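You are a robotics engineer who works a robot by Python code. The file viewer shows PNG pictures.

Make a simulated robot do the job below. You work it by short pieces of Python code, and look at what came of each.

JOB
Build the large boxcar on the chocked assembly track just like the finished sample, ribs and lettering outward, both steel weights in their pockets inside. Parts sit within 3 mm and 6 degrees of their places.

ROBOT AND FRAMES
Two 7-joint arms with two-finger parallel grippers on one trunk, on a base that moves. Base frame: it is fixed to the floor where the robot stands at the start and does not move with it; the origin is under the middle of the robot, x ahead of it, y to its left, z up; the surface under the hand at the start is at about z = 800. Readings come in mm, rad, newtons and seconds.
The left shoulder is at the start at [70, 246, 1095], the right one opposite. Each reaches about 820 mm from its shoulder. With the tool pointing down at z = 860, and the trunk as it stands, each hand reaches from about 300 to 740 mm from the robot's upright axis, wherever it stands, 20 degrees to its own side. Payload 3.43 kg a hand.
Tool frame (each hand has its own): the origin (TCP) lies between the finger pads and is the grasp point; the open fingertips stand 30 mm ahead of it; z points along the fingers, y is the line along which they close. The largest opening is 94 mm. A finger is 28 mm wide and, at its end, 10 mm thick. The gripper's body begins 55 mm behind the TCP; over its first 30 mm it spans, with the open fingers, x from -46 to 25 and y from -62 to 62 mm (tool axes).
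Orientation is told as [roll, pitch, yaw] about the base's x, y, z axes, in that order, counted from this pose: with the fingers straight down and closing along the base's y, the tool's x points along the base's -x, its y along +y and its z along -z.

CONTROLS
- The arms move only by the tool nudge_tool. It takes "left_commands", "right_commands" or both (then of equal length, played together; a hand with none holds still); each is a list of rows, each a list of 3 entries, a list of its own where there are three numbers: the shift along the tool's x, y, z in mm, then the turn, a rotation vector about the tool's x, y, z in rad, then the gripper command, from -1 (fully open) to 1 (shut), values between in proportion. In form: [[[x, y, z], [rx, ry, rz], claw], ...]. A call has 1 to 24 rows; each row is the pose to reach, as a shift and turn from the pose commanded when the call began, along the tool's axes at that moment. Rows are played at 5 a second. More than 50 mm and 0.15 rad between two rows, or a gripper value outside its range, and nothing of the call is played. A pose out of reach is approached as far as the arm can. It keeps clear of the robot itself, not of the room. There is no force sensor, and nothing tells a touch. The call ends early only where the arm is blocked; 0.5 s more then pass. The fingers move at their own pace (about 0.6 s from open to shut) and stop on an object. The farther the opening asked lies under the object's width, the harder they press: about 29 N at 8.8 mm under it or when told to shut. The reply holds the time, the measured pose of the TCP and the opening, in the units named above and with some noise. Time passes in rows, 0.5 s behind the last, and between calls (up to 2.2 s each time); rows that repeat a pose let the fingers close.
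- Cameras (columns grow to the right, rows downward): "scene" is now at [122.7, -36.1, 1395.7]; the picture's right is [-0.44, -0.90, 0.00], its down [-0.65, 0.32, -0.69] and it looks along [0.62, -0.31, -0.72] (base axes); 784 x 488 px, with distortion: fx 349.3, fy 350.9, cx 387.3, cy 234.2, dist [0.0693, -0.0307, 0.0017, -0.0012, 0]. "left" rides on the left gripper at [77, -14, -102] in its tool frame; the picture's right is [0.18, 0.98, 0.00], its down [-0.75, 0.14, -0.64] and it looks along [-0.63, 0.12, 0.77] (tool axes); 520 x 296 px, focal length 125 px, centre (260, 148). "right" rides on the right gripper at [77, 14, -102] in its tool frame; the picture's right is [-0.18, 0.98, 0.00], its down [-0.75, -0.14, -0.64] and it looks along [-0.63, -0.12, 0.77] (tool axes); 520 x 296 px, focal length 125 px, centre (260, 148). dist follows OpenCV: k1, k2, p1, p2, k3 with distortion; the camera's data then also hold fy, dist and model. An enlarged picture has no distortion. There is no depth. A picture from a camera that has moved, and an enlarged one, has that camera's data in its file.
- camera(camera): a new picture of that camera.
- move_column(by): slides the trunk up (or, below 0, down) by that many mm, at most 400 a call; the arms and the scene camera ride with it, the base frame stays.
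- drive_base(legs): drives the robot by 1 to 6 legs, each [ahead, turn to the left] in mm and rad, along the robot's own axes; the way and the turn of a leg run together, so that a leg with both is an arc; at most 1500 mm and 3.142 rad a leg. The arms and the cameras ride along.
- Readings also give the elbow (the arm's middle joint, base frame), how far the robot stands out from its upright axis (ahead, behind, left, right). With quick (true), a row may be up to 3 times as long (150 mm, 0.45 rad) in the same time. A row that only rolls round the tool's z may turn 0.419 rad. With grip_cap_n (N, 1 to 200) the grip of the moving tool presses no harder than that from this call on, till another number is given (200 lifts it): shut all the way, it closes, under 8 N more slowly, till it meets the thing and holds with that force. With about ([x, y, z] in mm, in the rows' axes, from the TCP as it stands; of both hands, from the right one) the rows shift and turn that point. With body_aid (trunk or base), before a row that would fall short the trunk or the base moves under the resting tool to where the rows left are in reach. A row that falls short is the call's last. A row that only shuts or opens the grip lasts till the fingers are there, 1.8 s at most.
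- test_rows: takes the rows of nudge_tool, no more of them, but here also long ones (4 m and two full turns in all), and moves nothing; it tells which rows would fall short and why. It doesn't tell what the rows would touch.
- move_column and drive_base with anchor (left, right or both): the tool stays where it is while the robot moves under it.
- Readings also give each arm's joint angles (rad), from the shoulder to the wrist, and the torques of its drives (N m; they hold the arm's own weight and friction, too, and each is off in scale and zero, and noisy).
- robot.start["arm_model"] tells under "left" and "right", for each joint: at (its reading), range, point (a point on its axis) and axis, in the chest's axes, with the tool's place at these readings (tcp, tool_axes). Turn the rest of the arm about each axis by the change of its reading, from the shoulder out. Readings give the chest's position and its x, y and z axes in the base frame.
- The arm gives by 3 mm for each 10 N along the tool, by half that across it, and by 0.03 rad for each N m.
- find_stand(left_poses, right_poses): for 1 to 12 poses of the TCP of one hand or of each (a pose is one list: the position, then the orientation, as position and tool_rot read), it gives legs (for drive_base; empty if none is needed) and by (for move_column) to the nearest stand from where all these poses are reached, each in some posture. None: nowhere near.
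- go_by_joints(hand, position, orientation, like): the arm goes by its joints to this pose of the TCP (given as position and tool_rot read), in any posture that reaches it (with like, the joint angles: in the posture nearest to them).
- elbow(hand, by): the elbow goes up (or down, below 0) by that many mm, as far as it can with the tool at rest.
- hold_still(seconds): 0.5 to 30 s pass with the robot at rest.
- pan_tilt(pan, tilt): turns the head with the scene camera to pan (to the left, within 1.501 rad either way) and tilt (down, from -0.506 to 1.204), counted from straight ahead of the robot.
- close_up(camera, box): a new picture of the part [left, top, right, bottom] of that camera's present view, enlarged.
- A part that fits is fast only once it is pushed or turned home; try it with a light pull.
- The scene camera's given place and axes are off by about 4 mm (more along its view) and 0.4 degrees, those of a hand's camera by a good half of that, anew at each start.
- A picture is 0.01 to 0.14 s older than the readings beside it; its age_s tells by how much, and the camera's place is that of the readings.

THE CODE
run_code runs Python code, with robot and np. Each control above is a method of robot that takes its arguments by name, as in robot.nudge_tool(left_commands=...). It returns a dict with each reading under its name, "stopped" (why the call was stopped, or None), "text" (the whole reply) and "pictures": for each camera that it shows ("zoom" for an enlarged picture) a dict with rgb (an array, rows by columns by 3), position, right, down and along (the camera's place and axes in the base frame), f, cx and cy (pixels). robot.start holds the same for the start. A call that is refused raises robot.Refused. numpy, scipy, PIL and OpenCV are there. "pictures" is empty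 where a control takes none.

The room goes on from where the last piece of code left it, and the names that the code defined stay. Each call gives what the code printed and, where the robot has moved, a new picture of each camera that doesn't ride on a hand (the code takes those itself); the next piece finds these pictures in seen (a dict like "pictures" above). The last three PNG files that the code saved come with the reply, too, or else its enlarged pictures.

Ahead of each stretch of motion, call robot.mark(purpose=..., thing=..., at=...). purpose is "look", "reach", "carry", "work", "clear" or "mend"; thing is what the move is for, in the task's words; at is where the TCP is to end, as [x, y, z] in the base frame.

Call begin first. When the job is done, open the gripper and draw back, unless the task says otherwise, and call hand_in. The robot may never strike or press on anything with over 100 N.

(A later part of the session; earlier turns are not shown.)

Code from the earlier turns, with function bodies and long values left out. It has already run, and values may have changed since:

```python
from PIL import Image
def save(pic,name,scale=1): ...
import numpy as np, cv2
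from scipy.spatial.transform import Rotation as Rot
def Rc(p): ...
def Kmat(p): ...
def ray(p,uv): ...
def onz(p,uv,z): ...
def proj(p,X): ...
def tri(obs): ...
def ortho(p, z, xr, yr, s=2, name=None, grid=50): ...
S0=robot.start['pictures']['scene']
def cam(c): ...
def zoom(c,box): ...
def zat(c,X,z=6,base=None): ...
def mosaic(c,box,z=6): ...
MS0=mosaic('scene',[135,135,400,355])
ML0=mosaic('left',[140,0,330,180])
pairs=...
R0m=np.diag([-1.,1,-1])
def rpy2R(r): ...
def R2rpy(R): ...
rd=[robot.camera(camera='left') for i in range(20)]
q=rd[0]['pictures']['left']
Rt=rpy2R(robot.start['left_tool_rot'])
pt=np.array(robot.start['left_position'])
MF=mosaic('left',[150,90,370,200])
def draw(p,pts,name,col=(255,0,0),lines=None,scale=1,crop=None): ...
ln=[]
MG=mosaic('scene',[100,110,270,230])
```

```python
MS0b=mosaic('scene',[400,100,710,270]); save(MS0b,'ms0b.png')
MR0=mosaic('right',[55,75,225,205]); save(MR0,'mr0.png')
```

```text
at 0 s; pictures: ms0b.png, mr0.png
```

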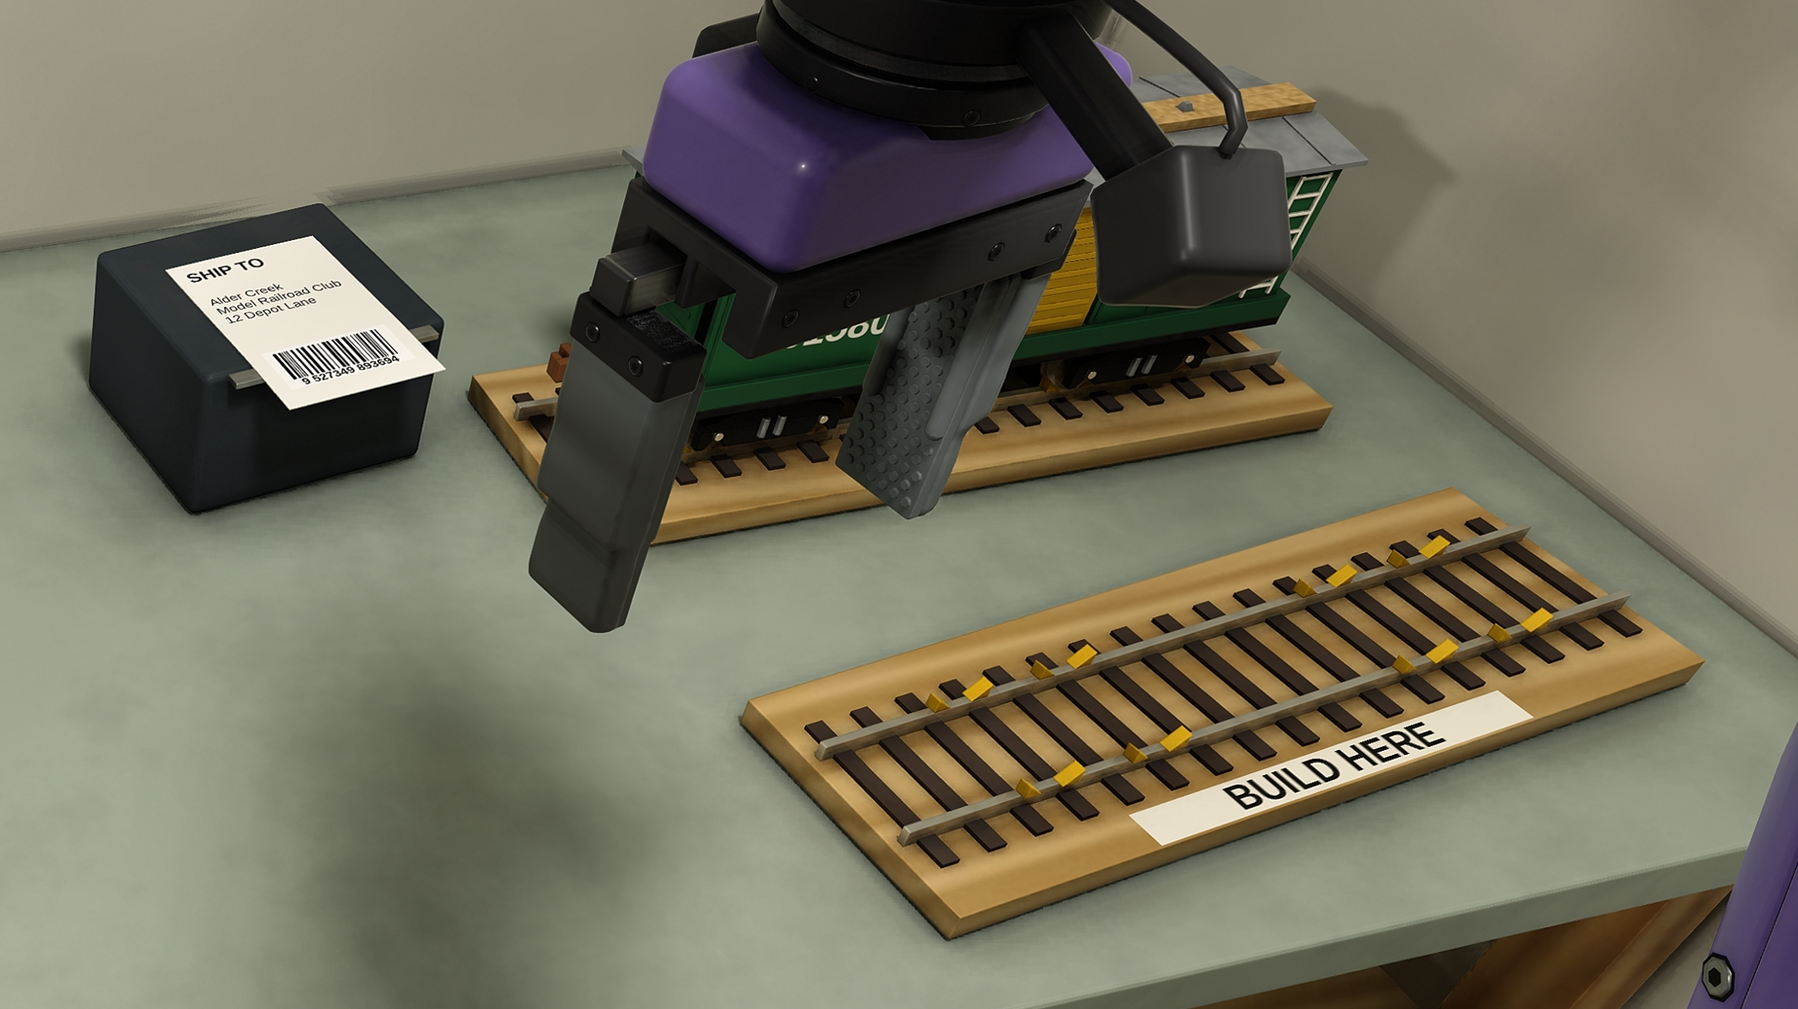

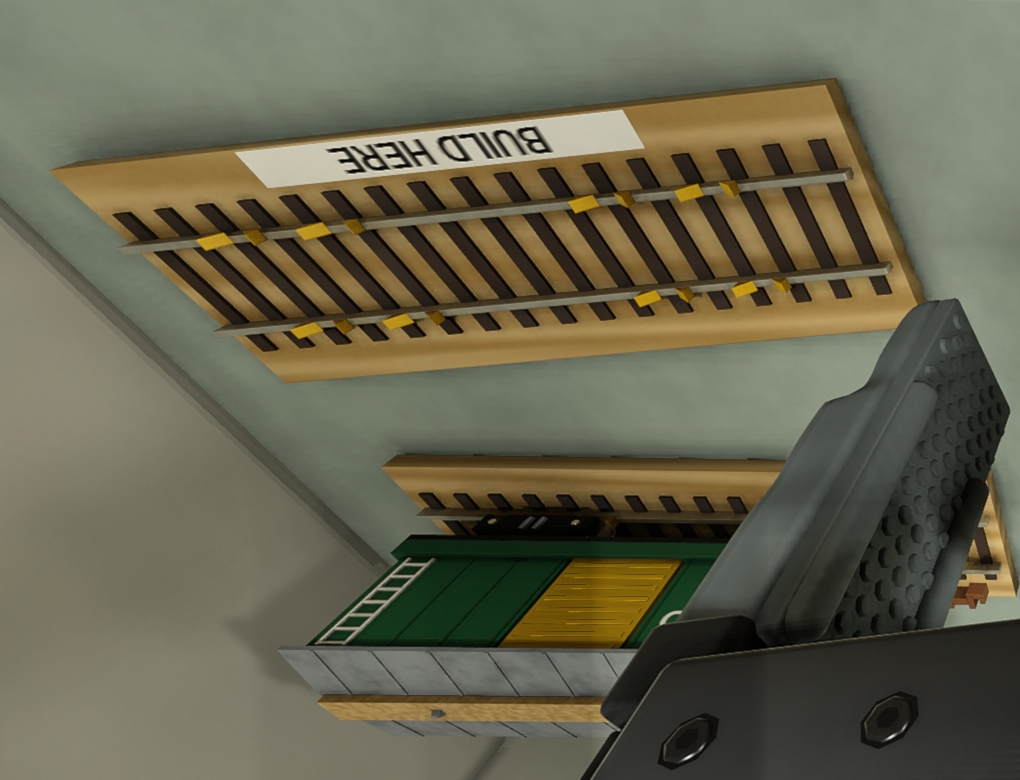

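```python
LOG=[]
ST={'r':robot.start,'g':-1.0}
def gv(w): return float(np.clip(1-w/47.,-1,1))
def yawR(deg): return rpy2R([0,0,np.radians(deg)])
MOUNT_T=np.array([77.,-14.,-102.]); MOUNT_R=Rc(rd[0]['pictures']['left'])@rpy2R([0,0.0005,0])
def meas():
    r=ST['r']; return np.array(r['left_position'],float), rpy2R(r['left_tool_rot'])
ST['cp'],ST['cR']=meas(); ST['cR']=yawR(0)
def show(r):
    print('t',r['t'],'stop',r['stopped'],'pos',r['left_position'],'rot',np.round(np.degrees(r['left_tool_rot']),2).tolist(),'w',r['left_gripper_width'],'base',r['robot x, y, heading'],'chest',r['chest position'])
    print('  q',r['left_joint angles'],'tq',r['left_joint torques'],'elb',r['left_elbow'])
def rows_for(poses):
    p0,Rr=ST['cp'],ST['cR']
    return [[(Rr.T@(p-p0)).tolist(),Rot.from_matrix(Rr.T@R).as_rotvec().tolist(),float(g)] for p,R,g in poses]
def play(poses,**kw):
    for i in range(0,len(poses),24):
        ch=poses[i:i+24]
        r=robot.nudge_tool(left_commands=rows_for(ch),**kw)
        ST['r']=r; LOG.append(r)
        ST['cp'],ST['cR'],ST['g']=np.array(ch[-1][0],float),ch[-1][1],ch[-1][2]
        if r['stopped']:
            print(r['text']); ST['cp'],ST['cR']=meas(); break
    show(r); return r
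def path(wps,vmax=42.,wmax=0.13,blend=0,vend=None):
    """wps: list of (p,R,g); one flowing eased path through them"""
    P=[ST['cp']]+[np.array(w[0],float) for w in wps]; Rs=[ST['cR']]
    G=[ST['g']]
    for w in wps:
        Rs.append(w[1] if w[1] is not None else Rs[-1]); G.append(w[2] if w[2] is not None else G[-1])
    # dense polyline in (pos, rotvec param)
    D=[];rv=[np.zeros(3)]
    segs=[]
    for i in range(len(P)-1):
        dr=Rot.from_matrix(Rs[i+1]@Rs[i].T).as_rotvec()
        T=max(np.linalg.norm(P[i+1]-P[i])/vmax,np.linalg.norm(dr)/wmax,1e-3)
        segs.append((T,dr))
    Ts=np.r_[0,np.cumsum([s[0] for s in segs])]
    def at(t):
        i=min(max(np.searchsorted(Ts,t,side='right')-1,0),len(segs)-1); a=(t-Ts[i])/segs[i][0]
        return P[i]+(P[i+1]-P[i])*a, Rot.from_rotvec(segs[i][1]*a).as_matrix()@Rs[i], G[i]+(G[i+1]-G[i])*a
    Tt=Ts[-1]
    ramp=min(2.0,np.sqrt(Tt*2.0)) ; n=int(np.ceil(Tt+ramp)); n=max(n,1)
    tt=np.linspace(0,n,2001); vv=np.minimum(1,np.minimum(tt,n-tt)/max(ramp,1e-3)); ss=np.r_[0,np.cumsum((vv[1:]+vv[:-1])/2)]; ss=ss/ss[-1]*Tt
    out=[]
    for k in range(1,n+1):
        s=np.interp(k,tt,ss); p,R,g=at(s)
        if blend and k<n:
            h=min(blend,s,Tt-s); p=np.mean([at(s+d)[0] for d in np.linspace(-h,h,9)],axis=0)
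        out.append((p,R,g))
    out[-1]=(P[-1],Rs[-1],G[-1])
    return out
def go(wps,**kw):
    pk={k:kw.pop(k) for k in ['vmax','wmax','blend'] if k in kw}
    return play(path(wps,**pk),**kw)
robot.mark(purpose='reach',thing='first wheelset',at=[596,17,850])
r=go([([596,17,925],yawR(-12.4),gv(40))])
print(r['pictures'].keys())
ML1=mosaic('left',[110,0,410,180]); save(ML1,'a.png')
print(ML1['position'])
```

```text
t 1.9 stop None pos [595.5, 18.6, 925.6] rot [-0.06, 0.11, -12.09] w 40.0 base [2.9, 2.2, -0.001] chest [-0.1, -0.7, 1095.3]
  q [2.142, -0.188, 0.48, 1.026, 0.058, -1.367, 0.731] tq [17.57, 2.17, 0.82, -5.79, -0.04, -0.13, -0.11] elb [319.7, 176.4, 1226.6]
dict_keys([])
[ 518.7   20.8 1028.9]
at 2 s; pictures: scene, a.png
```

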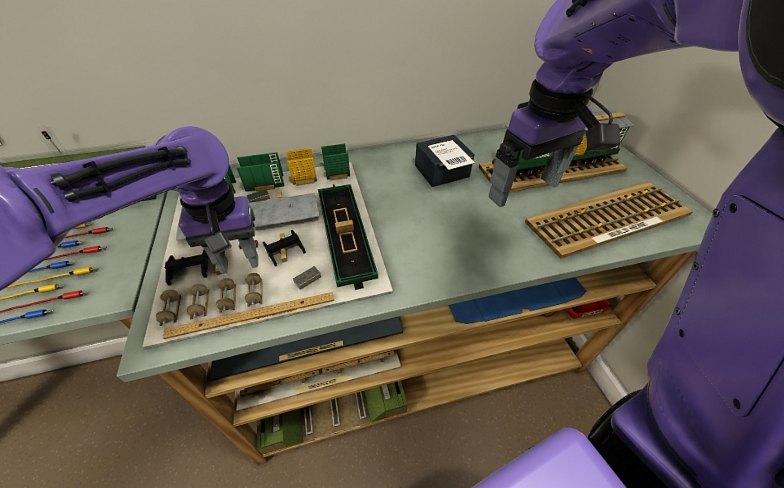

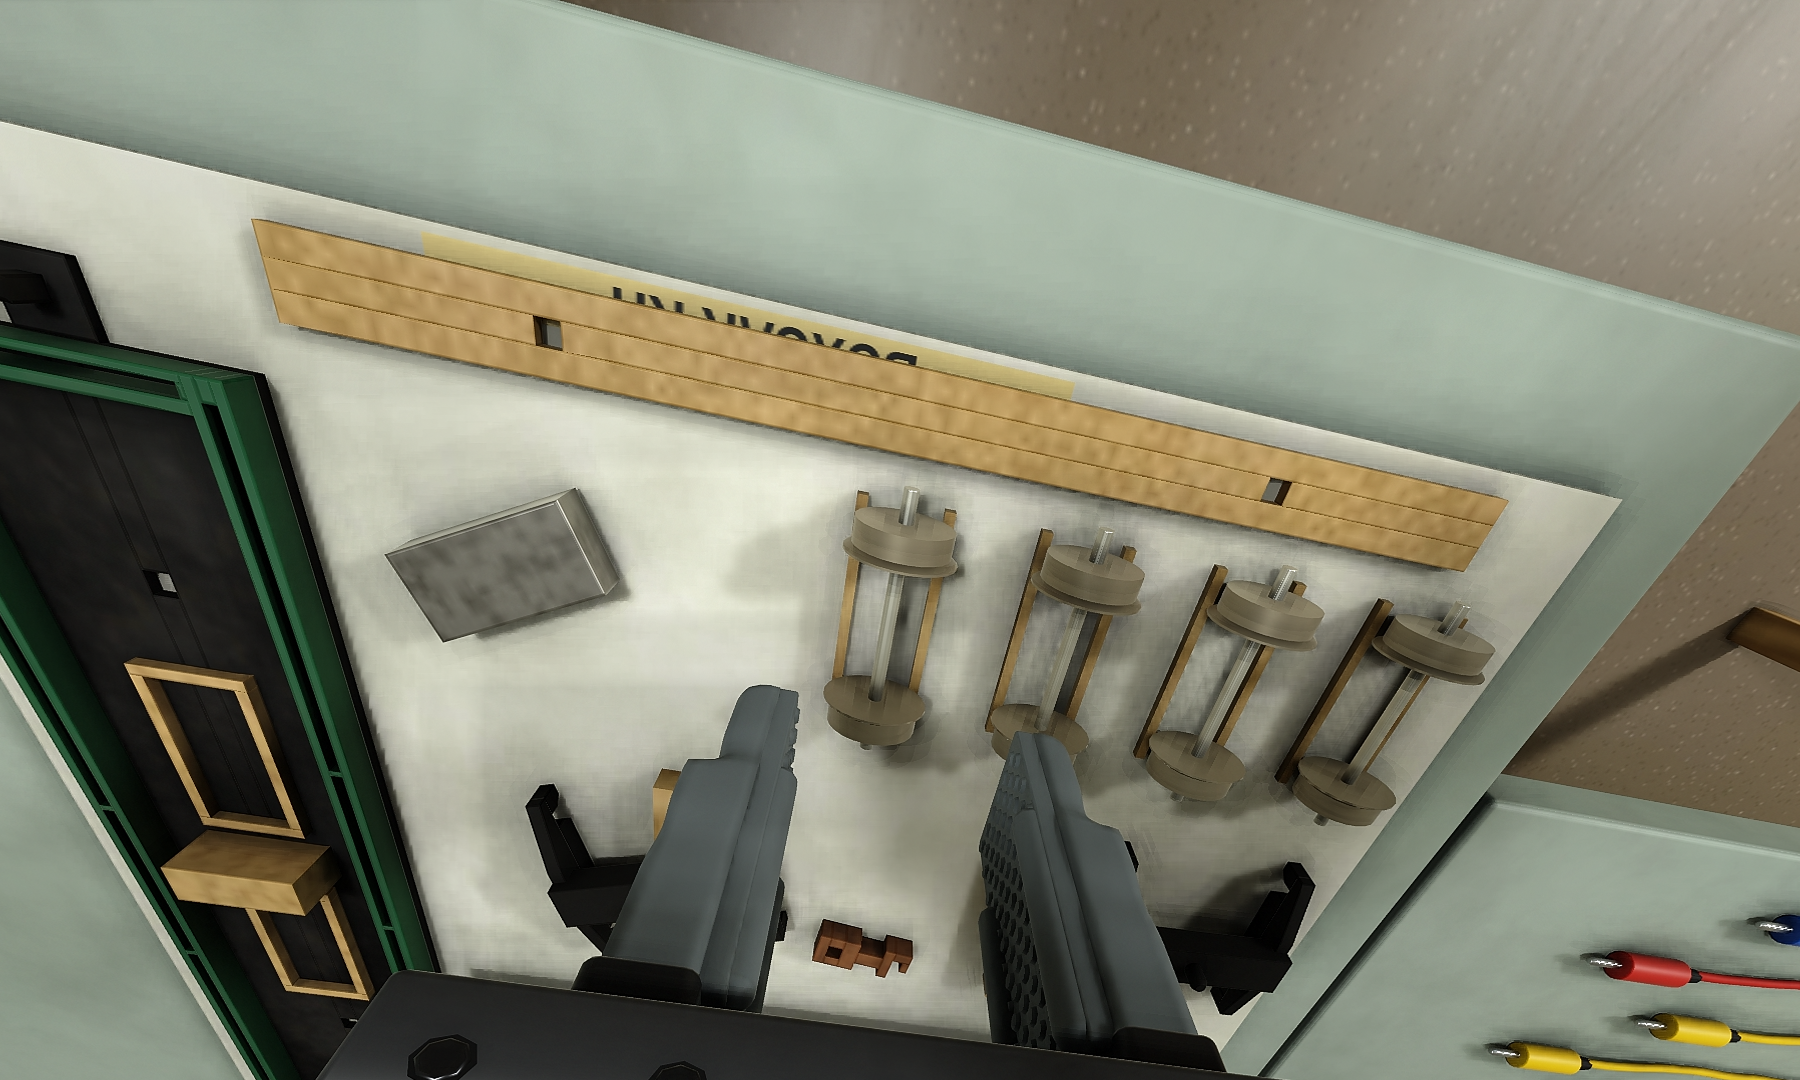

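```python
def toolfromcam(p):
    R=Rc(p).T@MOUNT_R
    return np.array(p['position'])-R@MOUNT_T,R
for p in (ML0,ML1):
    t,R=toolfromcam(p); print(t,np.round(np.degrees(R2rpy(R)),2).tolist())
S1=cam('scene'); print(S1['position'],S1['along'].tolist(),S1['right'].tolist(), S0['along'].tolist(),S0['right'].tolist())
AM=robot.start['arm_model']['left']
def fk(q,full=False):
    R=np.eye(3);t=np.zeros(3);pts=[]
    for a0,pnt,ax,qq in zip(AM['at'],AM['point'],AM['axis'],q):
        ax=np.array(ax)/np.linalg.norm(ax);pnt=np.array(pnt)
        pts.append(R@pnt+t)
        Ri=Rot.from_rotvec(ax*(qq-a0)).as_matrix(); ti=pnt-Ri@pnt
        t=R@ti+t;R=R@Ri
    out=(R@np.array(AM['tcp'])+t,R@np.array(AM['tool_axes']).T)
    return out+(pts,) if full else out
for r in [robot.start]+LOG:
    p,R=fk(r['left_joint angles']); print(p+np.array(r['chest position']),np.round(np.degrees(R2rpy(R)),2).tolist(),r['left_position'])
print(LOG[-1]['text'])
```

```text
[ 571.2   17.3 1093.2] [-0.0, 0.03, 0.0]
[596.4  18.2 926.5] [-0.12, 0.25, -12.1]
[ 122.5  -36.1 1395.7] [0.6176, -0.3063, -0.7244] [-0.4444, -0.8959, -0.0001] [0.6175, -0.3063, -0.7245] [-0.4444, -0.8958, 0.0]
[ 570.5   19.2 1094.7] [-0.01, -0.08, 0.09] [570.9, 19.1, 1094.0]
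[595.   17.7 926.6] [-0.18, 0.11, -12.18] [595.5, 18.6, 925.6]
t: 1.9
left_position: [595.5, 18.6, 925.6]
left_tool_rot: [-0.001, 0.002, -0.211]
left_gripper_width: 40.0
left_joint angles: [2.142, -0.188, 0.48, 1.026, 0.058, -1.367, 0.731]
left_joint torques: [17.57, 2.17, 0.82, -5.79, -0.04, -0.13, -0.11]
left_elbow: [319.7, 176.4, 1226.6]
right_position: [409.2, -421.9, 1072.4]
right_tool_rot: [0.001, 0.0, 0.0]
right_gripper_width: 94.3
right_joint angles: [2.96, -0.063, -0.56, 1.887, 0.543, -1.342, -0.237]
right_joint torques: [6.41, -3.03, -0.51, -9.72, 0.09, -0.06, 0.01]
right_elbow: [147.4, -243.3, 1377.0]
left joints allow a turn about the tool's z of: [4.363, -1.396]
trunk travel left (down, up): [-675.0, 165.0]
robot x, y, heading: [2.9, 2.2, -0.001]
stands out: [656.0, 272.0, 310.0, 484.0]
chest position: [-0.1, -0.7, 1095.3]
chest axes: [[1.0, 0.0, 0.0], [0.0, 1.0, 0.0001], [0.0, -0.0001, 1.0]]
head pan, tilt: [-0.461, 0.81]
at 2 s; pictures: none, as the robot has not moved
```

```python
V={'MS0':MS0,'ML0':ML0,'ML1':ML1,'MS0b':MS0b,'MR0':MR0}
OBS={}
def refine(p,uv,w=4):
    g=cv2.cvtColor(p['rgb'],cv2.COLOR_RGB2GRAY).astype(np.float32)
    c=np.array([[uv]],np.float32)
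    cv2.cornerSubPix(g,c,(w,w),(-1,-1),(cv2.TERM_CRITERIA_EPS+cv2.TERM_CRITERIA_MAX_ITER,50,0.01))
    c=c[0,0]
    return (float(c[0]),float(c[1])) if np.linalg.norm(c-uv)<w*0.9 else tuple(map(float,uv))
def montage(items,name,h=14,s=6,cols=9,gam=0.7):
    tiles=[]
    for lab,p,uvs in items:
        u,v=uvs[0]; cu,cv_=int(round(u)),int(round(v))
        t=cv2.getRectSubPix(p['rgb'],(2*h+1,2*h+1),(cu,cv_))
        t=(255*(t/255.)**gam).astype(np.uint8)
        t=cv2.resize(t,None,fx=s,fy=s,interpolation=cv2.INTER_CUBIC)
        for (a,b),col in zip(uvs,[(255,0,0),(0,255,255)]):
            cv2.drawMarker(t,(int((a-cu+h+.5)*s),int((b-cv_+h+.5)*s)),col,0,11,1)
        cv2.putText(t,lab,(2,12),0,0.42,(255,0,255),1); t[:,-1]=255;t[-1]=255
        tiles.append(t)
    while len(tiles)%cols: tiles.append(np.zeros_like(tiles[0]))
    Image.fromarray(np.vstack([np.hstack(tiles[i:i+cols]) for i in range(0,len(tiles),cols)])).save(name)
def addobs(vn,d,ref=True,w=4):
    it=[]
    for k,uv in d.items():
        u=refine(V[vn],uv,w) if ref else tuple(map(float,uv))
        OBS[(vn,k)]=u; it.append((vn[1:]+':'+k,V[vn],[u]))
    return it
it=addobs('MS0',dict(rbFR=(1142,934),rbNR=(1150,973),rbFL=(167,1138),rbNL=(160,1184),trNR=(1500,928),trNL=(47,1240),pkNR=(1288,677),pkNL=(1203,692),pkFR=(1260,574),pkFL=(1178,588),
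  hdNR=(1263,525),hdNL=(1157,541),hdFR=(1257,505),hdFL=(1153,521),w1FL=(905,855),w1NL=(946,896),w1NR=(1070,820),w1FR=(1031,779),p2FR=(1221,433),p2FL=(1144,445),rimNL=(1163,866),rimNR=(1411,818),rimFR=(1251,293),
  cpFR=(697,625),cpNR=(701,643),rfNL=(229,622),rfFL=(259,465),s2NL=(452,807),s2NR=(484,803),s2FL=(466,650),s2FR=(496,646),lbNL=(568,1121),lbNR=(1053,1018)))
montage(it,'a.png')
it=addobs('ML0',dict(rbNR=(402,228),rbFR=(396,284),rbNL=(1042,548),rbFL=(1021,582),trNR=(60,32),trNL=(1102,562),pkNR=(205,457),pkNL=(285,485),pkFR=(206,580),pkFL=(278,605),
  hdNR=(181,602),hdNL=(276,633),hdFR=(182,628),hdFL=(272,657),w1NL=(531,426),w1FL=(543,484),w1NR=(416,430),w1FR=(431,490),p2FR=(211,724),p2FL=(273,745),rimNL=(363,312),rimNR=(112,196),rimFR=(160,827),
  cpFR=(605,767),cpNR=(613,749),rfNL=(831,903),rfFL=(777,989),s2NL=(785,715),s2NR=(767,709),s2FL=(731,821),s2FR=(716,816),lbNL=(829,428),lbNR=(493,258)))
montage(it,'b.png')
it=addobs('ML1',dict(rbNR=(252,219),rbFR=(278,322),rbNL=(1508,500),rbFL=(1466,571),trNL=(1621,499),pkNR=(124,663),pkNL=(247,680),pkFR=(204,823),pkFL=(299,837),
  hdNR=(161,867),hdNL=(291,884),hdFR=(179,899),hdFL=(303,914),w1NL=(558,501),w1FL=(604,594),w1NR=(386,555),w1FR=(443,641),p2FR=(285,990),p2FL=(367,999),rimNL=(229,380),
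  cpFR=(812,960),cpNR=(817,934),lbNL=(1074,383),lbNR=(421,232)))
montage(it,'c.png')
```

```text
at 2 s; pictures: a.png, b.png, c.png
```

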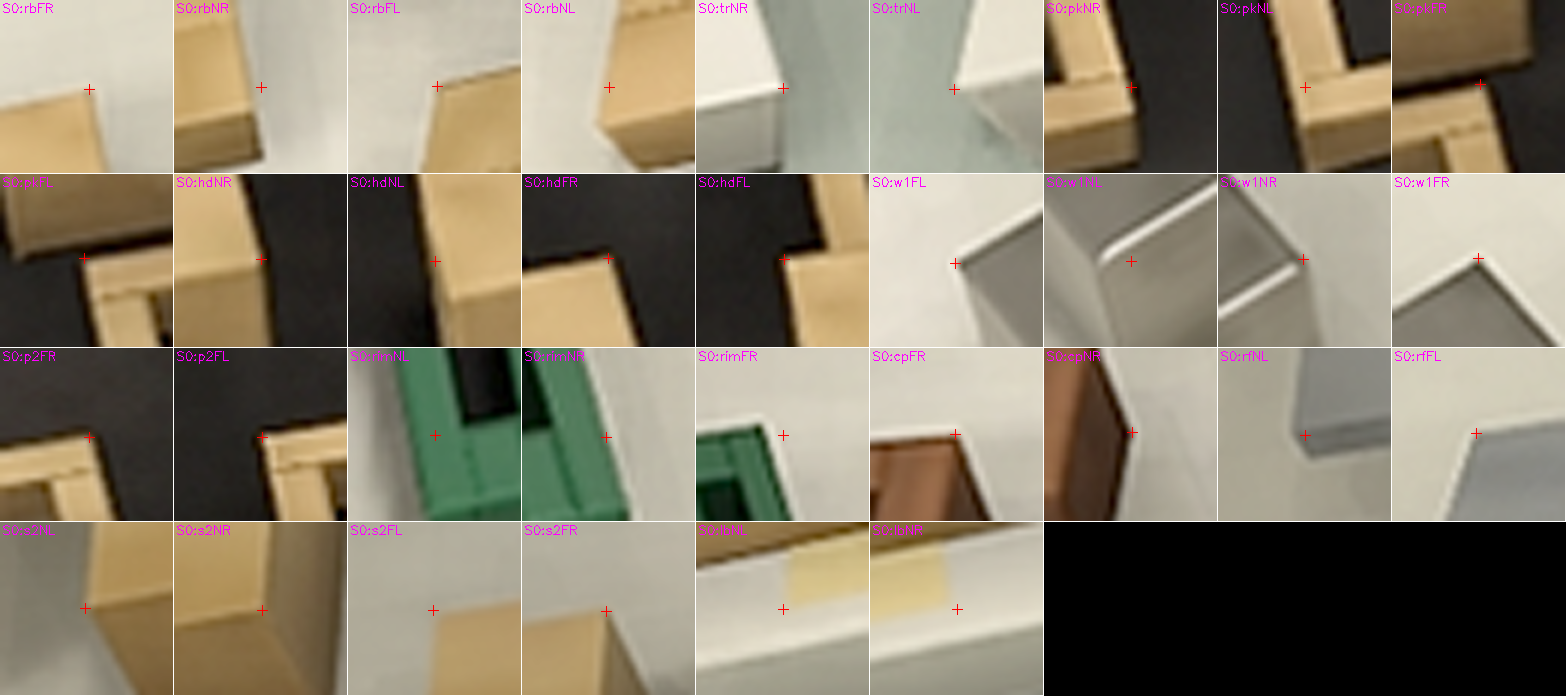

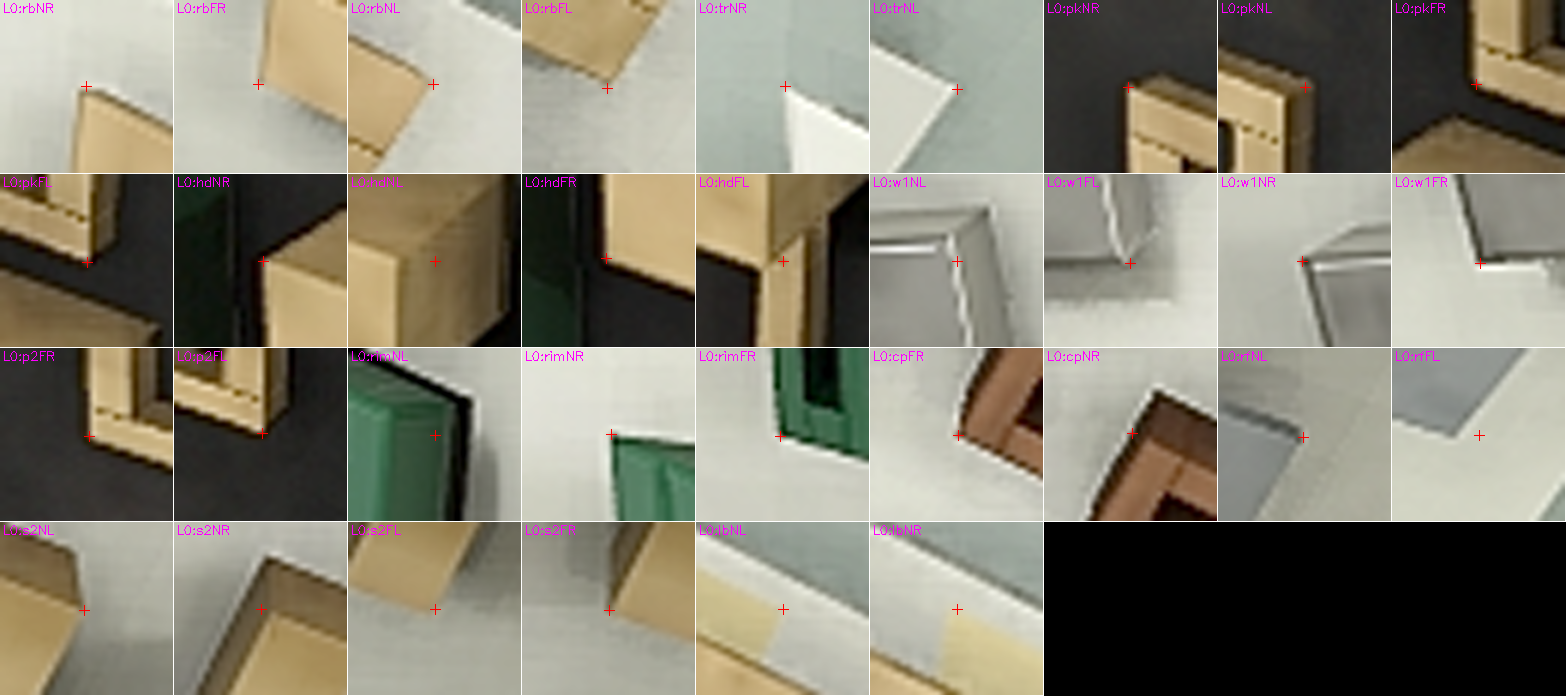

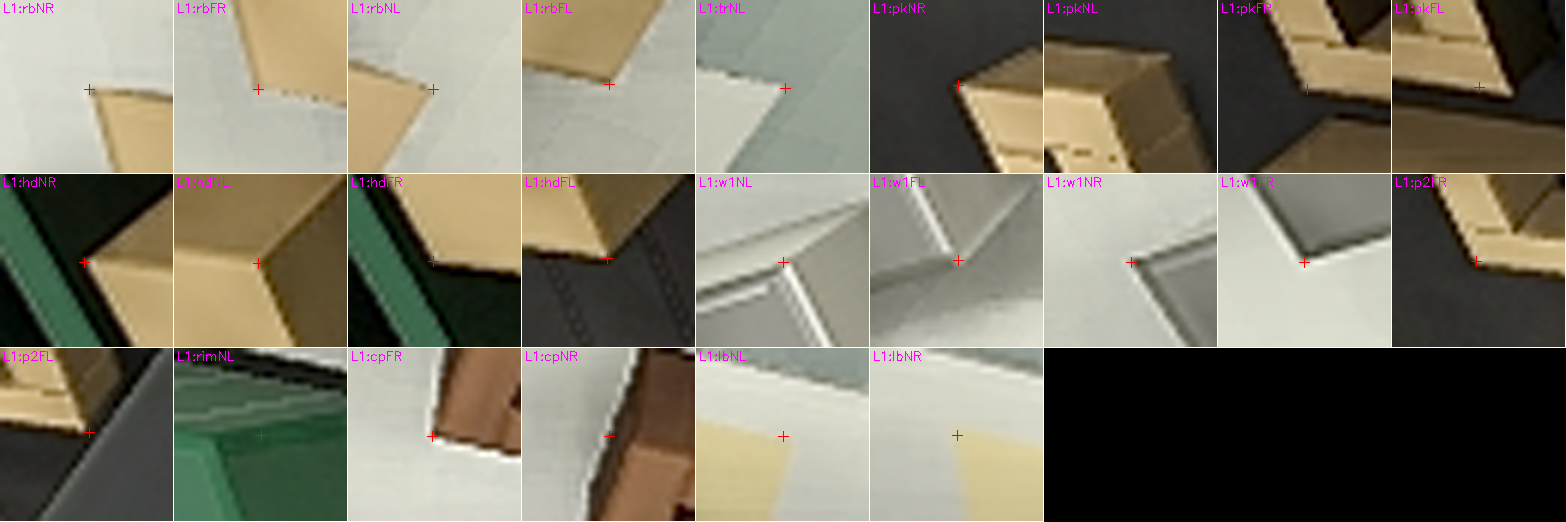

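```python
from scipy.optimize import least_squares
def fix(vn,d,h=14,s=6):
    T=(2*h+1)*s
    for k,XY in d.items():
        if XY is None: OBS.pop((vn,k),None); continue
        u,v=OBS[(vn,k)]; cu,cv_=int(round(u)),int(round(v))
        OBS[(vn,k)]=(cu+(XY[0]%T)/s-h-.5,cv_+(XY[1]%T)/s-h-.5)
fix('MS0',dict(rbNR=(252,112),rbNL=(598,124),pkNR=(1135,104),pkNL=(1306,128),hdNL=(449,302),hdNR=(263,263),w1NL=(1100,261),rimNL=(426,514),rimNR=(628,513),rimFR=(762,426),rfNL=(1295,434),lbNL=(786,607),lbNR=(952,603)))
fix('ML0',dict(pkNL=(1285,97),hdNL=(398,259),hdFL=(765,269),w1NL=(953,238),rimNL=(388,407),rfFL=(1455,437),s2NR=(272,614),lbNL=(783,612),lbNR=(950,609)))
fix('ML1',dict(pkNL=(1103,96),pkFL=(1513,97),rimNL=(214,440),cpNR=(624,447),lbNL=(794,439),lbNR=(957,429)))
def moved(p,d):
    q=dict(p); R=Rot.from_rotvec(d[3:]).as_matrix()@Rc(p)   # error in the camera's own axes
    q['position']=np.array(p['position'])+Rc(p).T@d[:3]; q['right'],q['down'],q['along']=R
    return q
def kind(vn): return vn[1]
def bundle(views,sig_ind={'S':(0.15,0.0002),'L':(0.8,0.002),'R':(0.8,0.002)},extra=None,px=0.7,verbose=True,groups=[]):
    obs=[(vn,k,uv) for (vn,k),uv in OBS.items() if vn in views]
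    ks=sorted({k for _,k,_ in obs if sum(1 for o in obs if o[1]==k)>=2}); obs=[o for o in obs if o[1] in ks]
    X0=np.array([tri([(V[vn],uv) for vn,kk,uv in obs if kk==k])[0] for k in ks])
    byv={vn:([ks.index(k) for v2,k,_ in obs if v2==vn],np.array([uv for v2,k,uv in obs if v2==vn])) for vn in views}
    nv=len(views); kinds='SLR'
    def unpack(x): return x[:18].reshape(3,6),x[18:18+6*nv].reshape(nv,6),x[18+6*nv:].reshape(-1,3)
    def res(x):
        m,d,X=unpack(x); out=[]
        for i,vn in enumerate(views):
            idx,uv=byv[vn]
            if len(idx): out.append(((proj(moved(V[vn],m[kinds.index(kind(vn))]+d[i]),X[idx])-uv)/px).ravel())
        for i,vn in enumerate(views):
            s=sig_ind[kind(vn)]; out.append(d[i]/np.repeat(s,3))
        out.append(m[0]/np.array([3,3,5,.006,.006,.006])); out.append(m[1]/np.array([1.6,1.6,2.6,.0035,.0035,.0035])); out.append(m[2]/np.array([1.6,1.6,2.6,.0035,.0035,.0035]))
        for g in groups:
            z=np.array([X[ks.index(k),2] for k in g if k in ks])
            if len(z)>1: out.append((z-z.mean())/0.1)
        if extra: out.append(extra(m,d,dict(zip(ks,X))))
        return np.concatenate(out)
    x0=np.r_[np.zeros(18+6*nv),X0.ravel()]
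    s=least_squares(res,x0,loss='soft_l1',f_scale=2.0,x_scale=np.r_[np.tile([1,1,1,.002,.002,.002],3+nv),np.ones(X0.size)])
    m,d,X=unpack(s.x)
    C={vn:moved(V[vn],m[kinds.index(kind(vn))]+d[i]) for i,vn in enumerate(views)}
    cov=np.linalg.pinv(s.jac.T@s.jac); sd=np.sqrt(np.diag(cov))
    if verbose:
        for j in range(2): print(kinds[j],'mount',np.round(m[j,:3],2).tolist(),np.round(np.degrees(m[j,3:]),3).tolist(),'sd',np.round(sd[6*j:6*j+3],2).tolist(),np.round(np.degrees(sd[6*j+3:6*j+6]),3).tolist())
        for i,vn in enumerate(views):
            idx,uv=byv[vn]
            if not len(idx): continue
            e=np.linalg.norm(proj(C[vn],X[idx])-uv,axis=1)
            print(vn,np.round(d[i,:3],2).tolist(),np.round(np.degrees(d[i,3:]),3).tolist(),'rms %.2f'%np.sqrt((e**2).mean()),[(ks[j],round(float(ee),1)) for j,ee in zip(idx,e) if ee>1.8])
    return m,C,dict(zip(ks,X))
GROUPS=[['rbFR','rbNR','rbFL','rbNL'],['trNR','trNL'],['pkNR','pkNL','pkFR','pkFL','p2FR','p2FL'],['hdNR','hdNL','hdFR','hdFL'],['w1FL','w1NL','w1NR','w1FR'],['rimNL','rimNR','rimFR'],['s2NL','s2NR','s2FL','s2FR'],['lbNL','lbNR']]
m,C,LM=bundle(['MS0','ML0','ML1'],groups=GROUPS)
for k in LM: print(k,LM[k])
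```

```text
S mount [1.61, 0.8, 2.6] [-0.215, -0.175, -0.113] sd [2.01, 1.76, 3.06] [0.117, 0.141, 0.137]
L mount [0.28, 0.47, -0.13] [-0.108, -0.029, 0.013] sd [1.44, 1.45, 2.3] [0.122, 0.133, 0.15]
MS0 [0.0, 0.0, 0.0] [-0.0, -0.0, -0.0] rms 1.57 [('cpNR', 8.6)]
ML0 [0.17, 0.18, 0.05] [0.0, -0.07, 0.001] rms 0.65 [('cpNR', 2.9)]
ML1 [-0.09, -0.06, -0.06] [-0.034, 0.059, 0.003] rms 0.68 [('cpNR', 3.0)]
cpFR [724.1 -18.6 823.7]
cpNR [715.2 -16.4 819.7]
hdFL [ 683.5 -185.9  838.8]
hdFR [ 675.2 -224.5  838.8]
hdNL [ 669.8 -183.   838.7]
hdNR [ 661.8 -221.8  838.8]
lbNL [541.3  62.1 813.1]
lbNR [510.2 -83.1 813.1]
p2FL [ 744.8 -202.7  821.8]
p2FR [ 737.8 -233.6  821.8]
pkFL [ 663.6 -185.9  821.8]
pkFR [ 656.9 -216.6  821.8]
pkNL [ 607.2 -174.1  821.8]
pkNR [ 601.  -205.1  821.8]
rbFL [586.4 171.5 817.8]
rbFR [ 524.9 -119.3  817.8]
rbNL [569.  175.1 817.8]
rbNR [ 507.4 -115.6  817.9]
rfFL [881.2 116.1 829.2]
rfNL [792.5 133.6 831.8]
rimFR [ 810.7 -275.9  827.6]
rimNL [ 534.6 -131.7  827.6]
rimNR [ 517.  -214.6  827.6]
s2FL [747.2  58.9 824.4]
s2FR [744.9  49.1 824.4]
s2NL [673.7  74.5 824.4]
s2NR [671.6  64.9 824.4]
trNL [570.6 208.3 812.8]
trNR [ 477.2 -227.6  812.7]
w1FL [583.1 -58.4 828.1]
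w1FR [ 594.8 -106.5  828.1]
w1NL [560.4 -64.2 828.1]
w1NR [ 571.9 -112.   828.1]
at 2 s; pictures: none, as the robot has not moved
```

```python
OBS.pop(('MS0','cpNR'))
m,C,LM=bundle(['MS0','ML0','ML1'],groups=GROUPS)
MM=m.copy()
def cor(p,k): return moved(p,MM['SLR'.index(k)])
def view(p,name,box=None,lines=None,pts=None,scale=None,gam=1.0,col=(255,0,0),lines2=None,W=1100,ticks=True):
    H0,W0=p['rgb'].shape[:2]
    l,t,r,b=[int(x) for x in (box if box is not None else (0,0,W0,H0))]
    l=max(l,0);t=max(t,0);r=min(r,W0);b=min(b,H0)
    s=scale or min(W/(r-l),W*0.8/(b-t))
    im=p['rgb'][t:b,l:r]
    if gam!=1: im=(255*(im/255.)**gam).astype(np.uint8)
    im=cv2.resize(np.ascontiguousarray(im),None,fx=s,fy=s,interpolation=cv2.INTER_CUBIC)
    f=lambda uv:(uv-[l,t]+.5)*s-.5
    for L_,c in ((lines,col),(lines2,(0,255,255))):
        for ln in (L_ if L_ is not None else []):
            cv2.polylines(im,[np.round(np.clip(f(proj(p,ln)),-1e5,1e5)*16).astype(np.int32)],False,c,1,cv2.LINE_AA,4)
    if pts is not None:
        for u,v in f(proj(p,pts)): cv2.drawMarker(im,(int(round(u)),int(round(v))),(255,0,255),0,11,1)
    if ticks:
        st=[x for x in (5,10,20,50,100,200) if x*s>=55][0]
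        for x in range(-(-l//st)*st,r,st):
            c=int(f(np.array([x,0]))[0]); cv2.line(im,(c,0),(c,7),(255,255,0),1); cv2.putText(im,str(x),(c-12,19),0,0.38,(255,255,0),1)
        for y in range(-(-t//st)*st,b,st):
            c=int(f(np.array([0,y]))[1]); cv2.line(im,(0,c),(7,c),(255,255,0),1); cv2.putText(im,str(y),(9,c+4),0,0.38,(255,255,0),1)
    if name: Image.fromarray(im).save(name)
    return im
def boxof(p,X,pad=25):
    uv=proj(p,np.vstack(X)); return np.r_[uv.min(0)-pad,uv.max(0)+pad]
def side(ims,name):
    H=max(i.shape[0] for i in ims)
    Image.fromarray(np.hstack([np.pad(i,((0,H-i.shape[0]),(0,4),(0,0))) for i in ims])).save(name)
def Rz(d): return Rot.from_euler('z',d,degrees=True).as_matrix()
def xf(lines,R,t): return [np.array(l,float)@R.T+np.array(t,float) for l in lines]
def circ(x,r,n=48): a=np.linspace(0,2*np.pi,n); return np.c_[np.full(n,x),r*np.cos(a),r*np.sin(a)]
def wheelset(L=37,xi=20.5,xf_=22,xo=29,rf=16,rt=14,ra=2.5):
    out=[]
    for s in (-1,1): out+=[circ(s*L,ra),circ(s*xi,rf),circ(s*xo,rt),circ(s*xi,ra)]
    return out
a,e=tri([(C['MS0'],(672,998)),(C['ML1'],(912,488)),(C['ML0'],(732,465))]); print(a,e)
b=onz(C['ML1'],(868,746),a[2]); print(b,np.linalg.norm(a-b),np.degrees(np.arctan2(*(b-a)[1::-1])))
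c=(a+b)/2; ln=xf(wheelset(np.linalg.norm(a-b)/2),Rz(-12.1),c)
side([view(C[k],None,boxof(C[k],ln),ln,W=1000) for k in ('MS0','ML1','ML0')],'a.png')
```

```text
S mount [1.58, 1.26, 2.54] [-0.294, -0.211, -0.105] sd [2.02, 1.79, 3.06] [0.118, 0.141, 0.138]
L mount [0.24, 0.71, 0.09] [-0.118, 0.017, 0.076] sd [1.44, 1.47, 2.3] [0.123, 0.132, 0.152]
MS0 [0.0, 0.0, 0.0] [-0.0, -0.0, -0.0] rms 0.47 []
ML0 [0.35, 0.2, 0.04] [-0.006, -0.045, 0.022] rms 0.43 []
ML1 [-0.28, -0.02, -0.03] [-0.031, 0.051, 0.003] rms 0.32 []
[560.6  22.  828.2] [0.18, 0.18, 0.31]
[629.9   7.8 828.2] 70.79232725031665 -11.581136616145733
at 2 s; pictures: a.png
```

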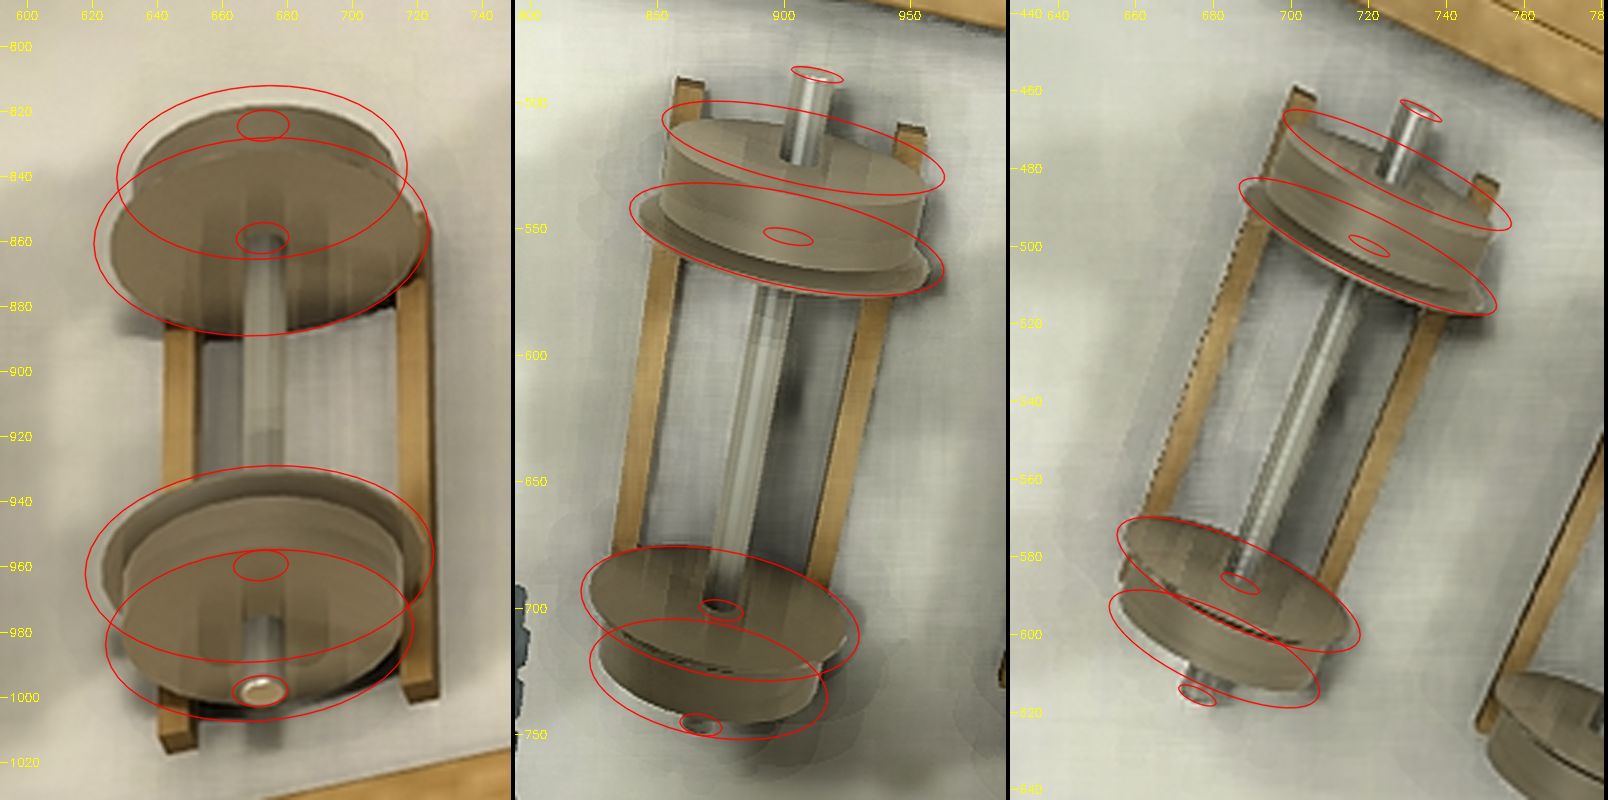

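```python
WS=wheelset(35.3,20,21.5,27.5,15,13,2)
def tool(p):   # p: raw hand picture -> tool pose as the camera tells it
    return toolfromcam(p)
def fingers(w,hw=14,tip=30):
    ln=[]
    for s in (-1,1):
        y=s*w/2
        ln.append([(hw,y,-30),(hw,y,tip),(-hw,y,tip),(-hw,y,-30)])
        ln.append([(hw,y,tip),(hw,y+10*s,tip),(hw,y+10*s,tip-20)])
    return ln
MS1=mosaic('scene',[170,190,290,300]); V['MS1']=MS1
t1,R1=tool(ML1); t0,R0_=tool(ML0)
ln=xf(fingers(40),R1,t1)
side([view(cor(MS1,'S'),None,boxof(cor(MS1,'S'),ln),ln,W=900),view(cor(ML1,'L'),None,boxof(cor(ML1,'L'),ln),ln,W=1000)],'a.png')
ln=xf(fingers(94),R0_,t0)
side([view(cor(MS0,'S'),None,boxof(cor(MS0,'S'),ln),ln,W=900),view(cor(MF,'L'),None,boxof(cor(MF,'L'),ln),ln,W=1000)],'b.png')
```

```text
at 2 s; pictures: a.png, b.png
```

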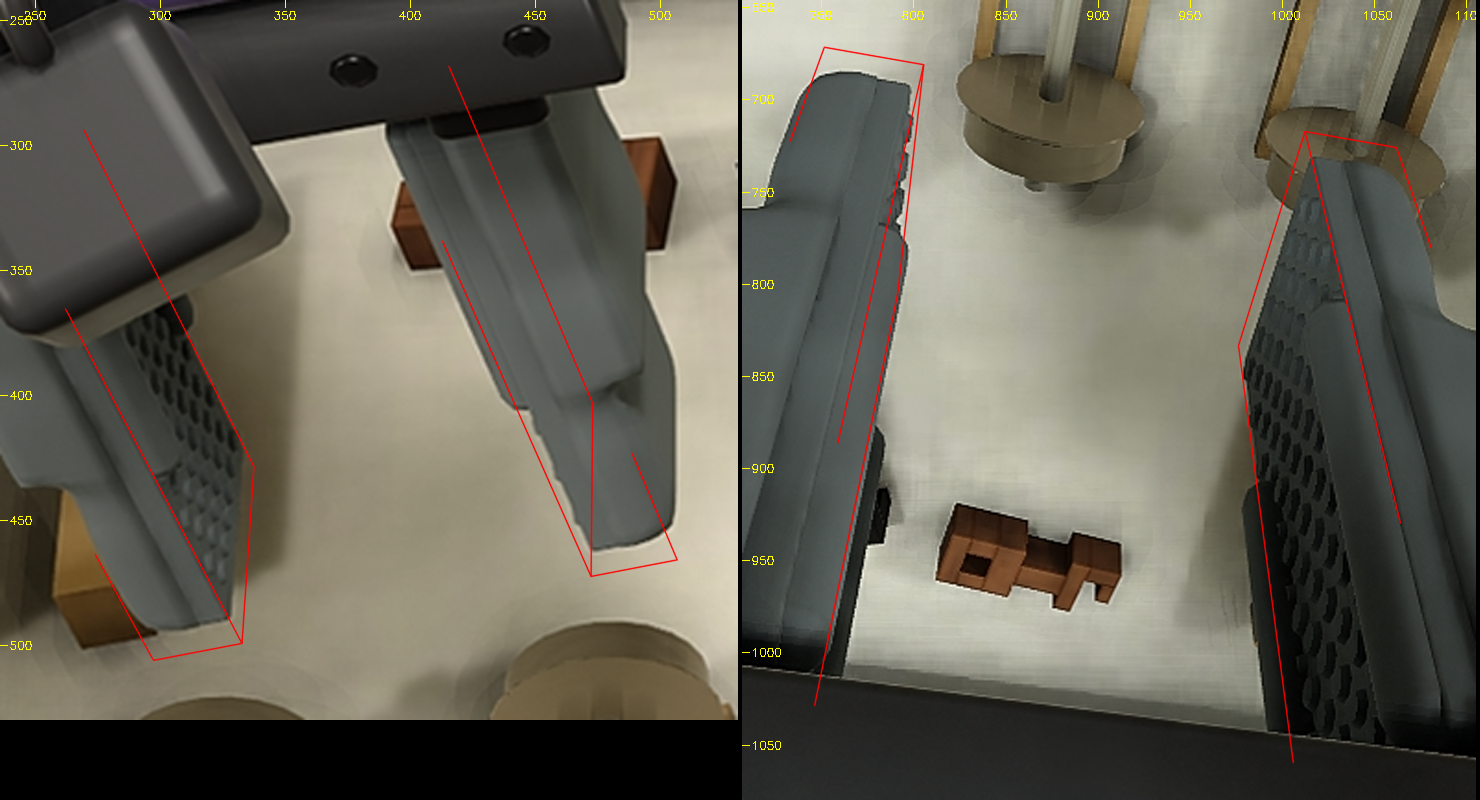

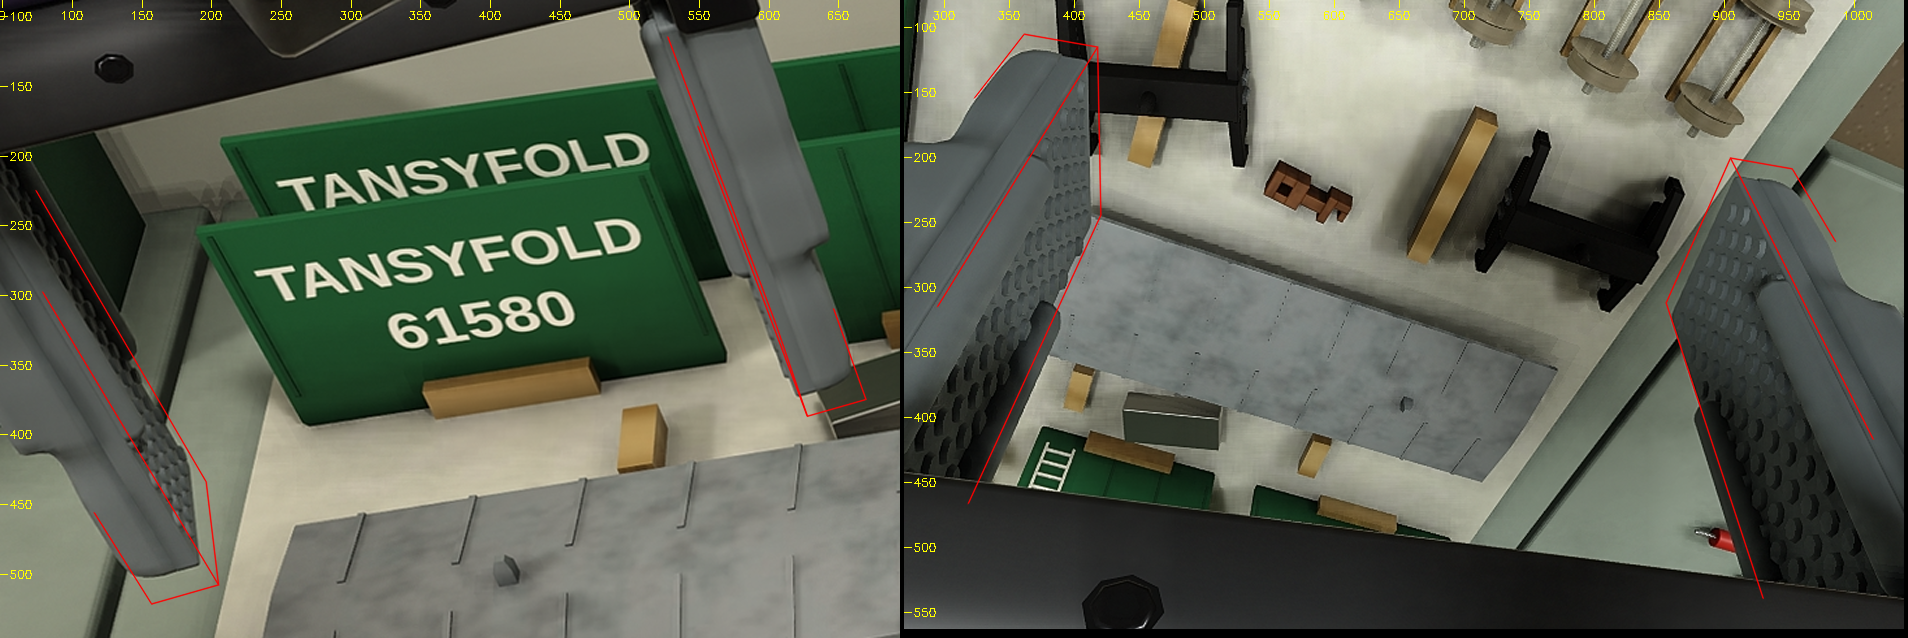

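```python
def sync(verbose=True):
    p=cam('left'); t,R=tool(p)
    if verbose: print('cam-tool',t,np.round(np.degrees(R2rpy(R)),2).tolist(),' vs aim',t-ST['cp'],np.round(np.degrees(Rot.from_matrix(R@ST['cR'].T).as_rotvec()),2).tolist())
    ST['cp'],ST['cR']=t,R; return p
def check():
    p=cam('left'); t,R=tool(p)
    print('cam-tool',t,np.round(np.degrees(R2rpy(R)),2).tolist(),' vs aim',t-ST['cp'],np.round(np.degrees(Rot.from_matrix(R@ST['cR'].T).as_rotvec()),2).tolist())
    return p
def hpic(box=(200,70,340,175)):
    p=mosaic('left',box); t,R=tool(p); q=cor(p,'L'); q['t'],q['R'],q['raw']=t,R,p; return q
def spic(X,pad=8):
    b=cam('scene'); p=mosaic('scene',boxof(cor(b,'S'),X,pad)); q=cor(p,'S'); q['raw']=p; return q
sync()
robot.mark(purpose='reach',thing='first wheelset',at=[595,15,851])
go([([595.2,14.9,851.5],yawR(-12.1),gv(18))],vmax=30)
check()
H=hpic(); ln=xf(WS,Rz(-12.1),(595.2,14.9,828)); 
Sx=spic(ln)
side([view(H,None,None,ln,lines2=xf(fingers(18,12,29),H['R'],H['t']),W=900),view(Sx,None,None,ln,W=800)],'a.png')
```

```text
cam-tool [596.4  18.2 926.5] [-0.12, 0.25, -12.1]  vs aim [0.4 1.2 1.5] [-0.07, 0.27, 0.3]
t 3.4 stop None pos [594.3, 14.2, 851.7] rot [0.34, -0.46, -12.26] w 17.4 base [2.9, 2.2, -0.001] chest [-0.0, -0.6, 1095.3]
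  q [2.011, -0.234, 0.422, 1.011, -0.01, -1.206, 0.686] tq [17.99, 2.4, 0.95, -5.52, 0.0, -0.14, -0.09] elb [333.4, 169.5, 1191.0]
cam-tool [595.9  12.8 852.5] [0.18, -0.42, -12.38]  vs aim [ 0.7 -2.1  1. ] [0.09, -0.45, -0.28]
at 3 s; pictures: scene, a.png
```

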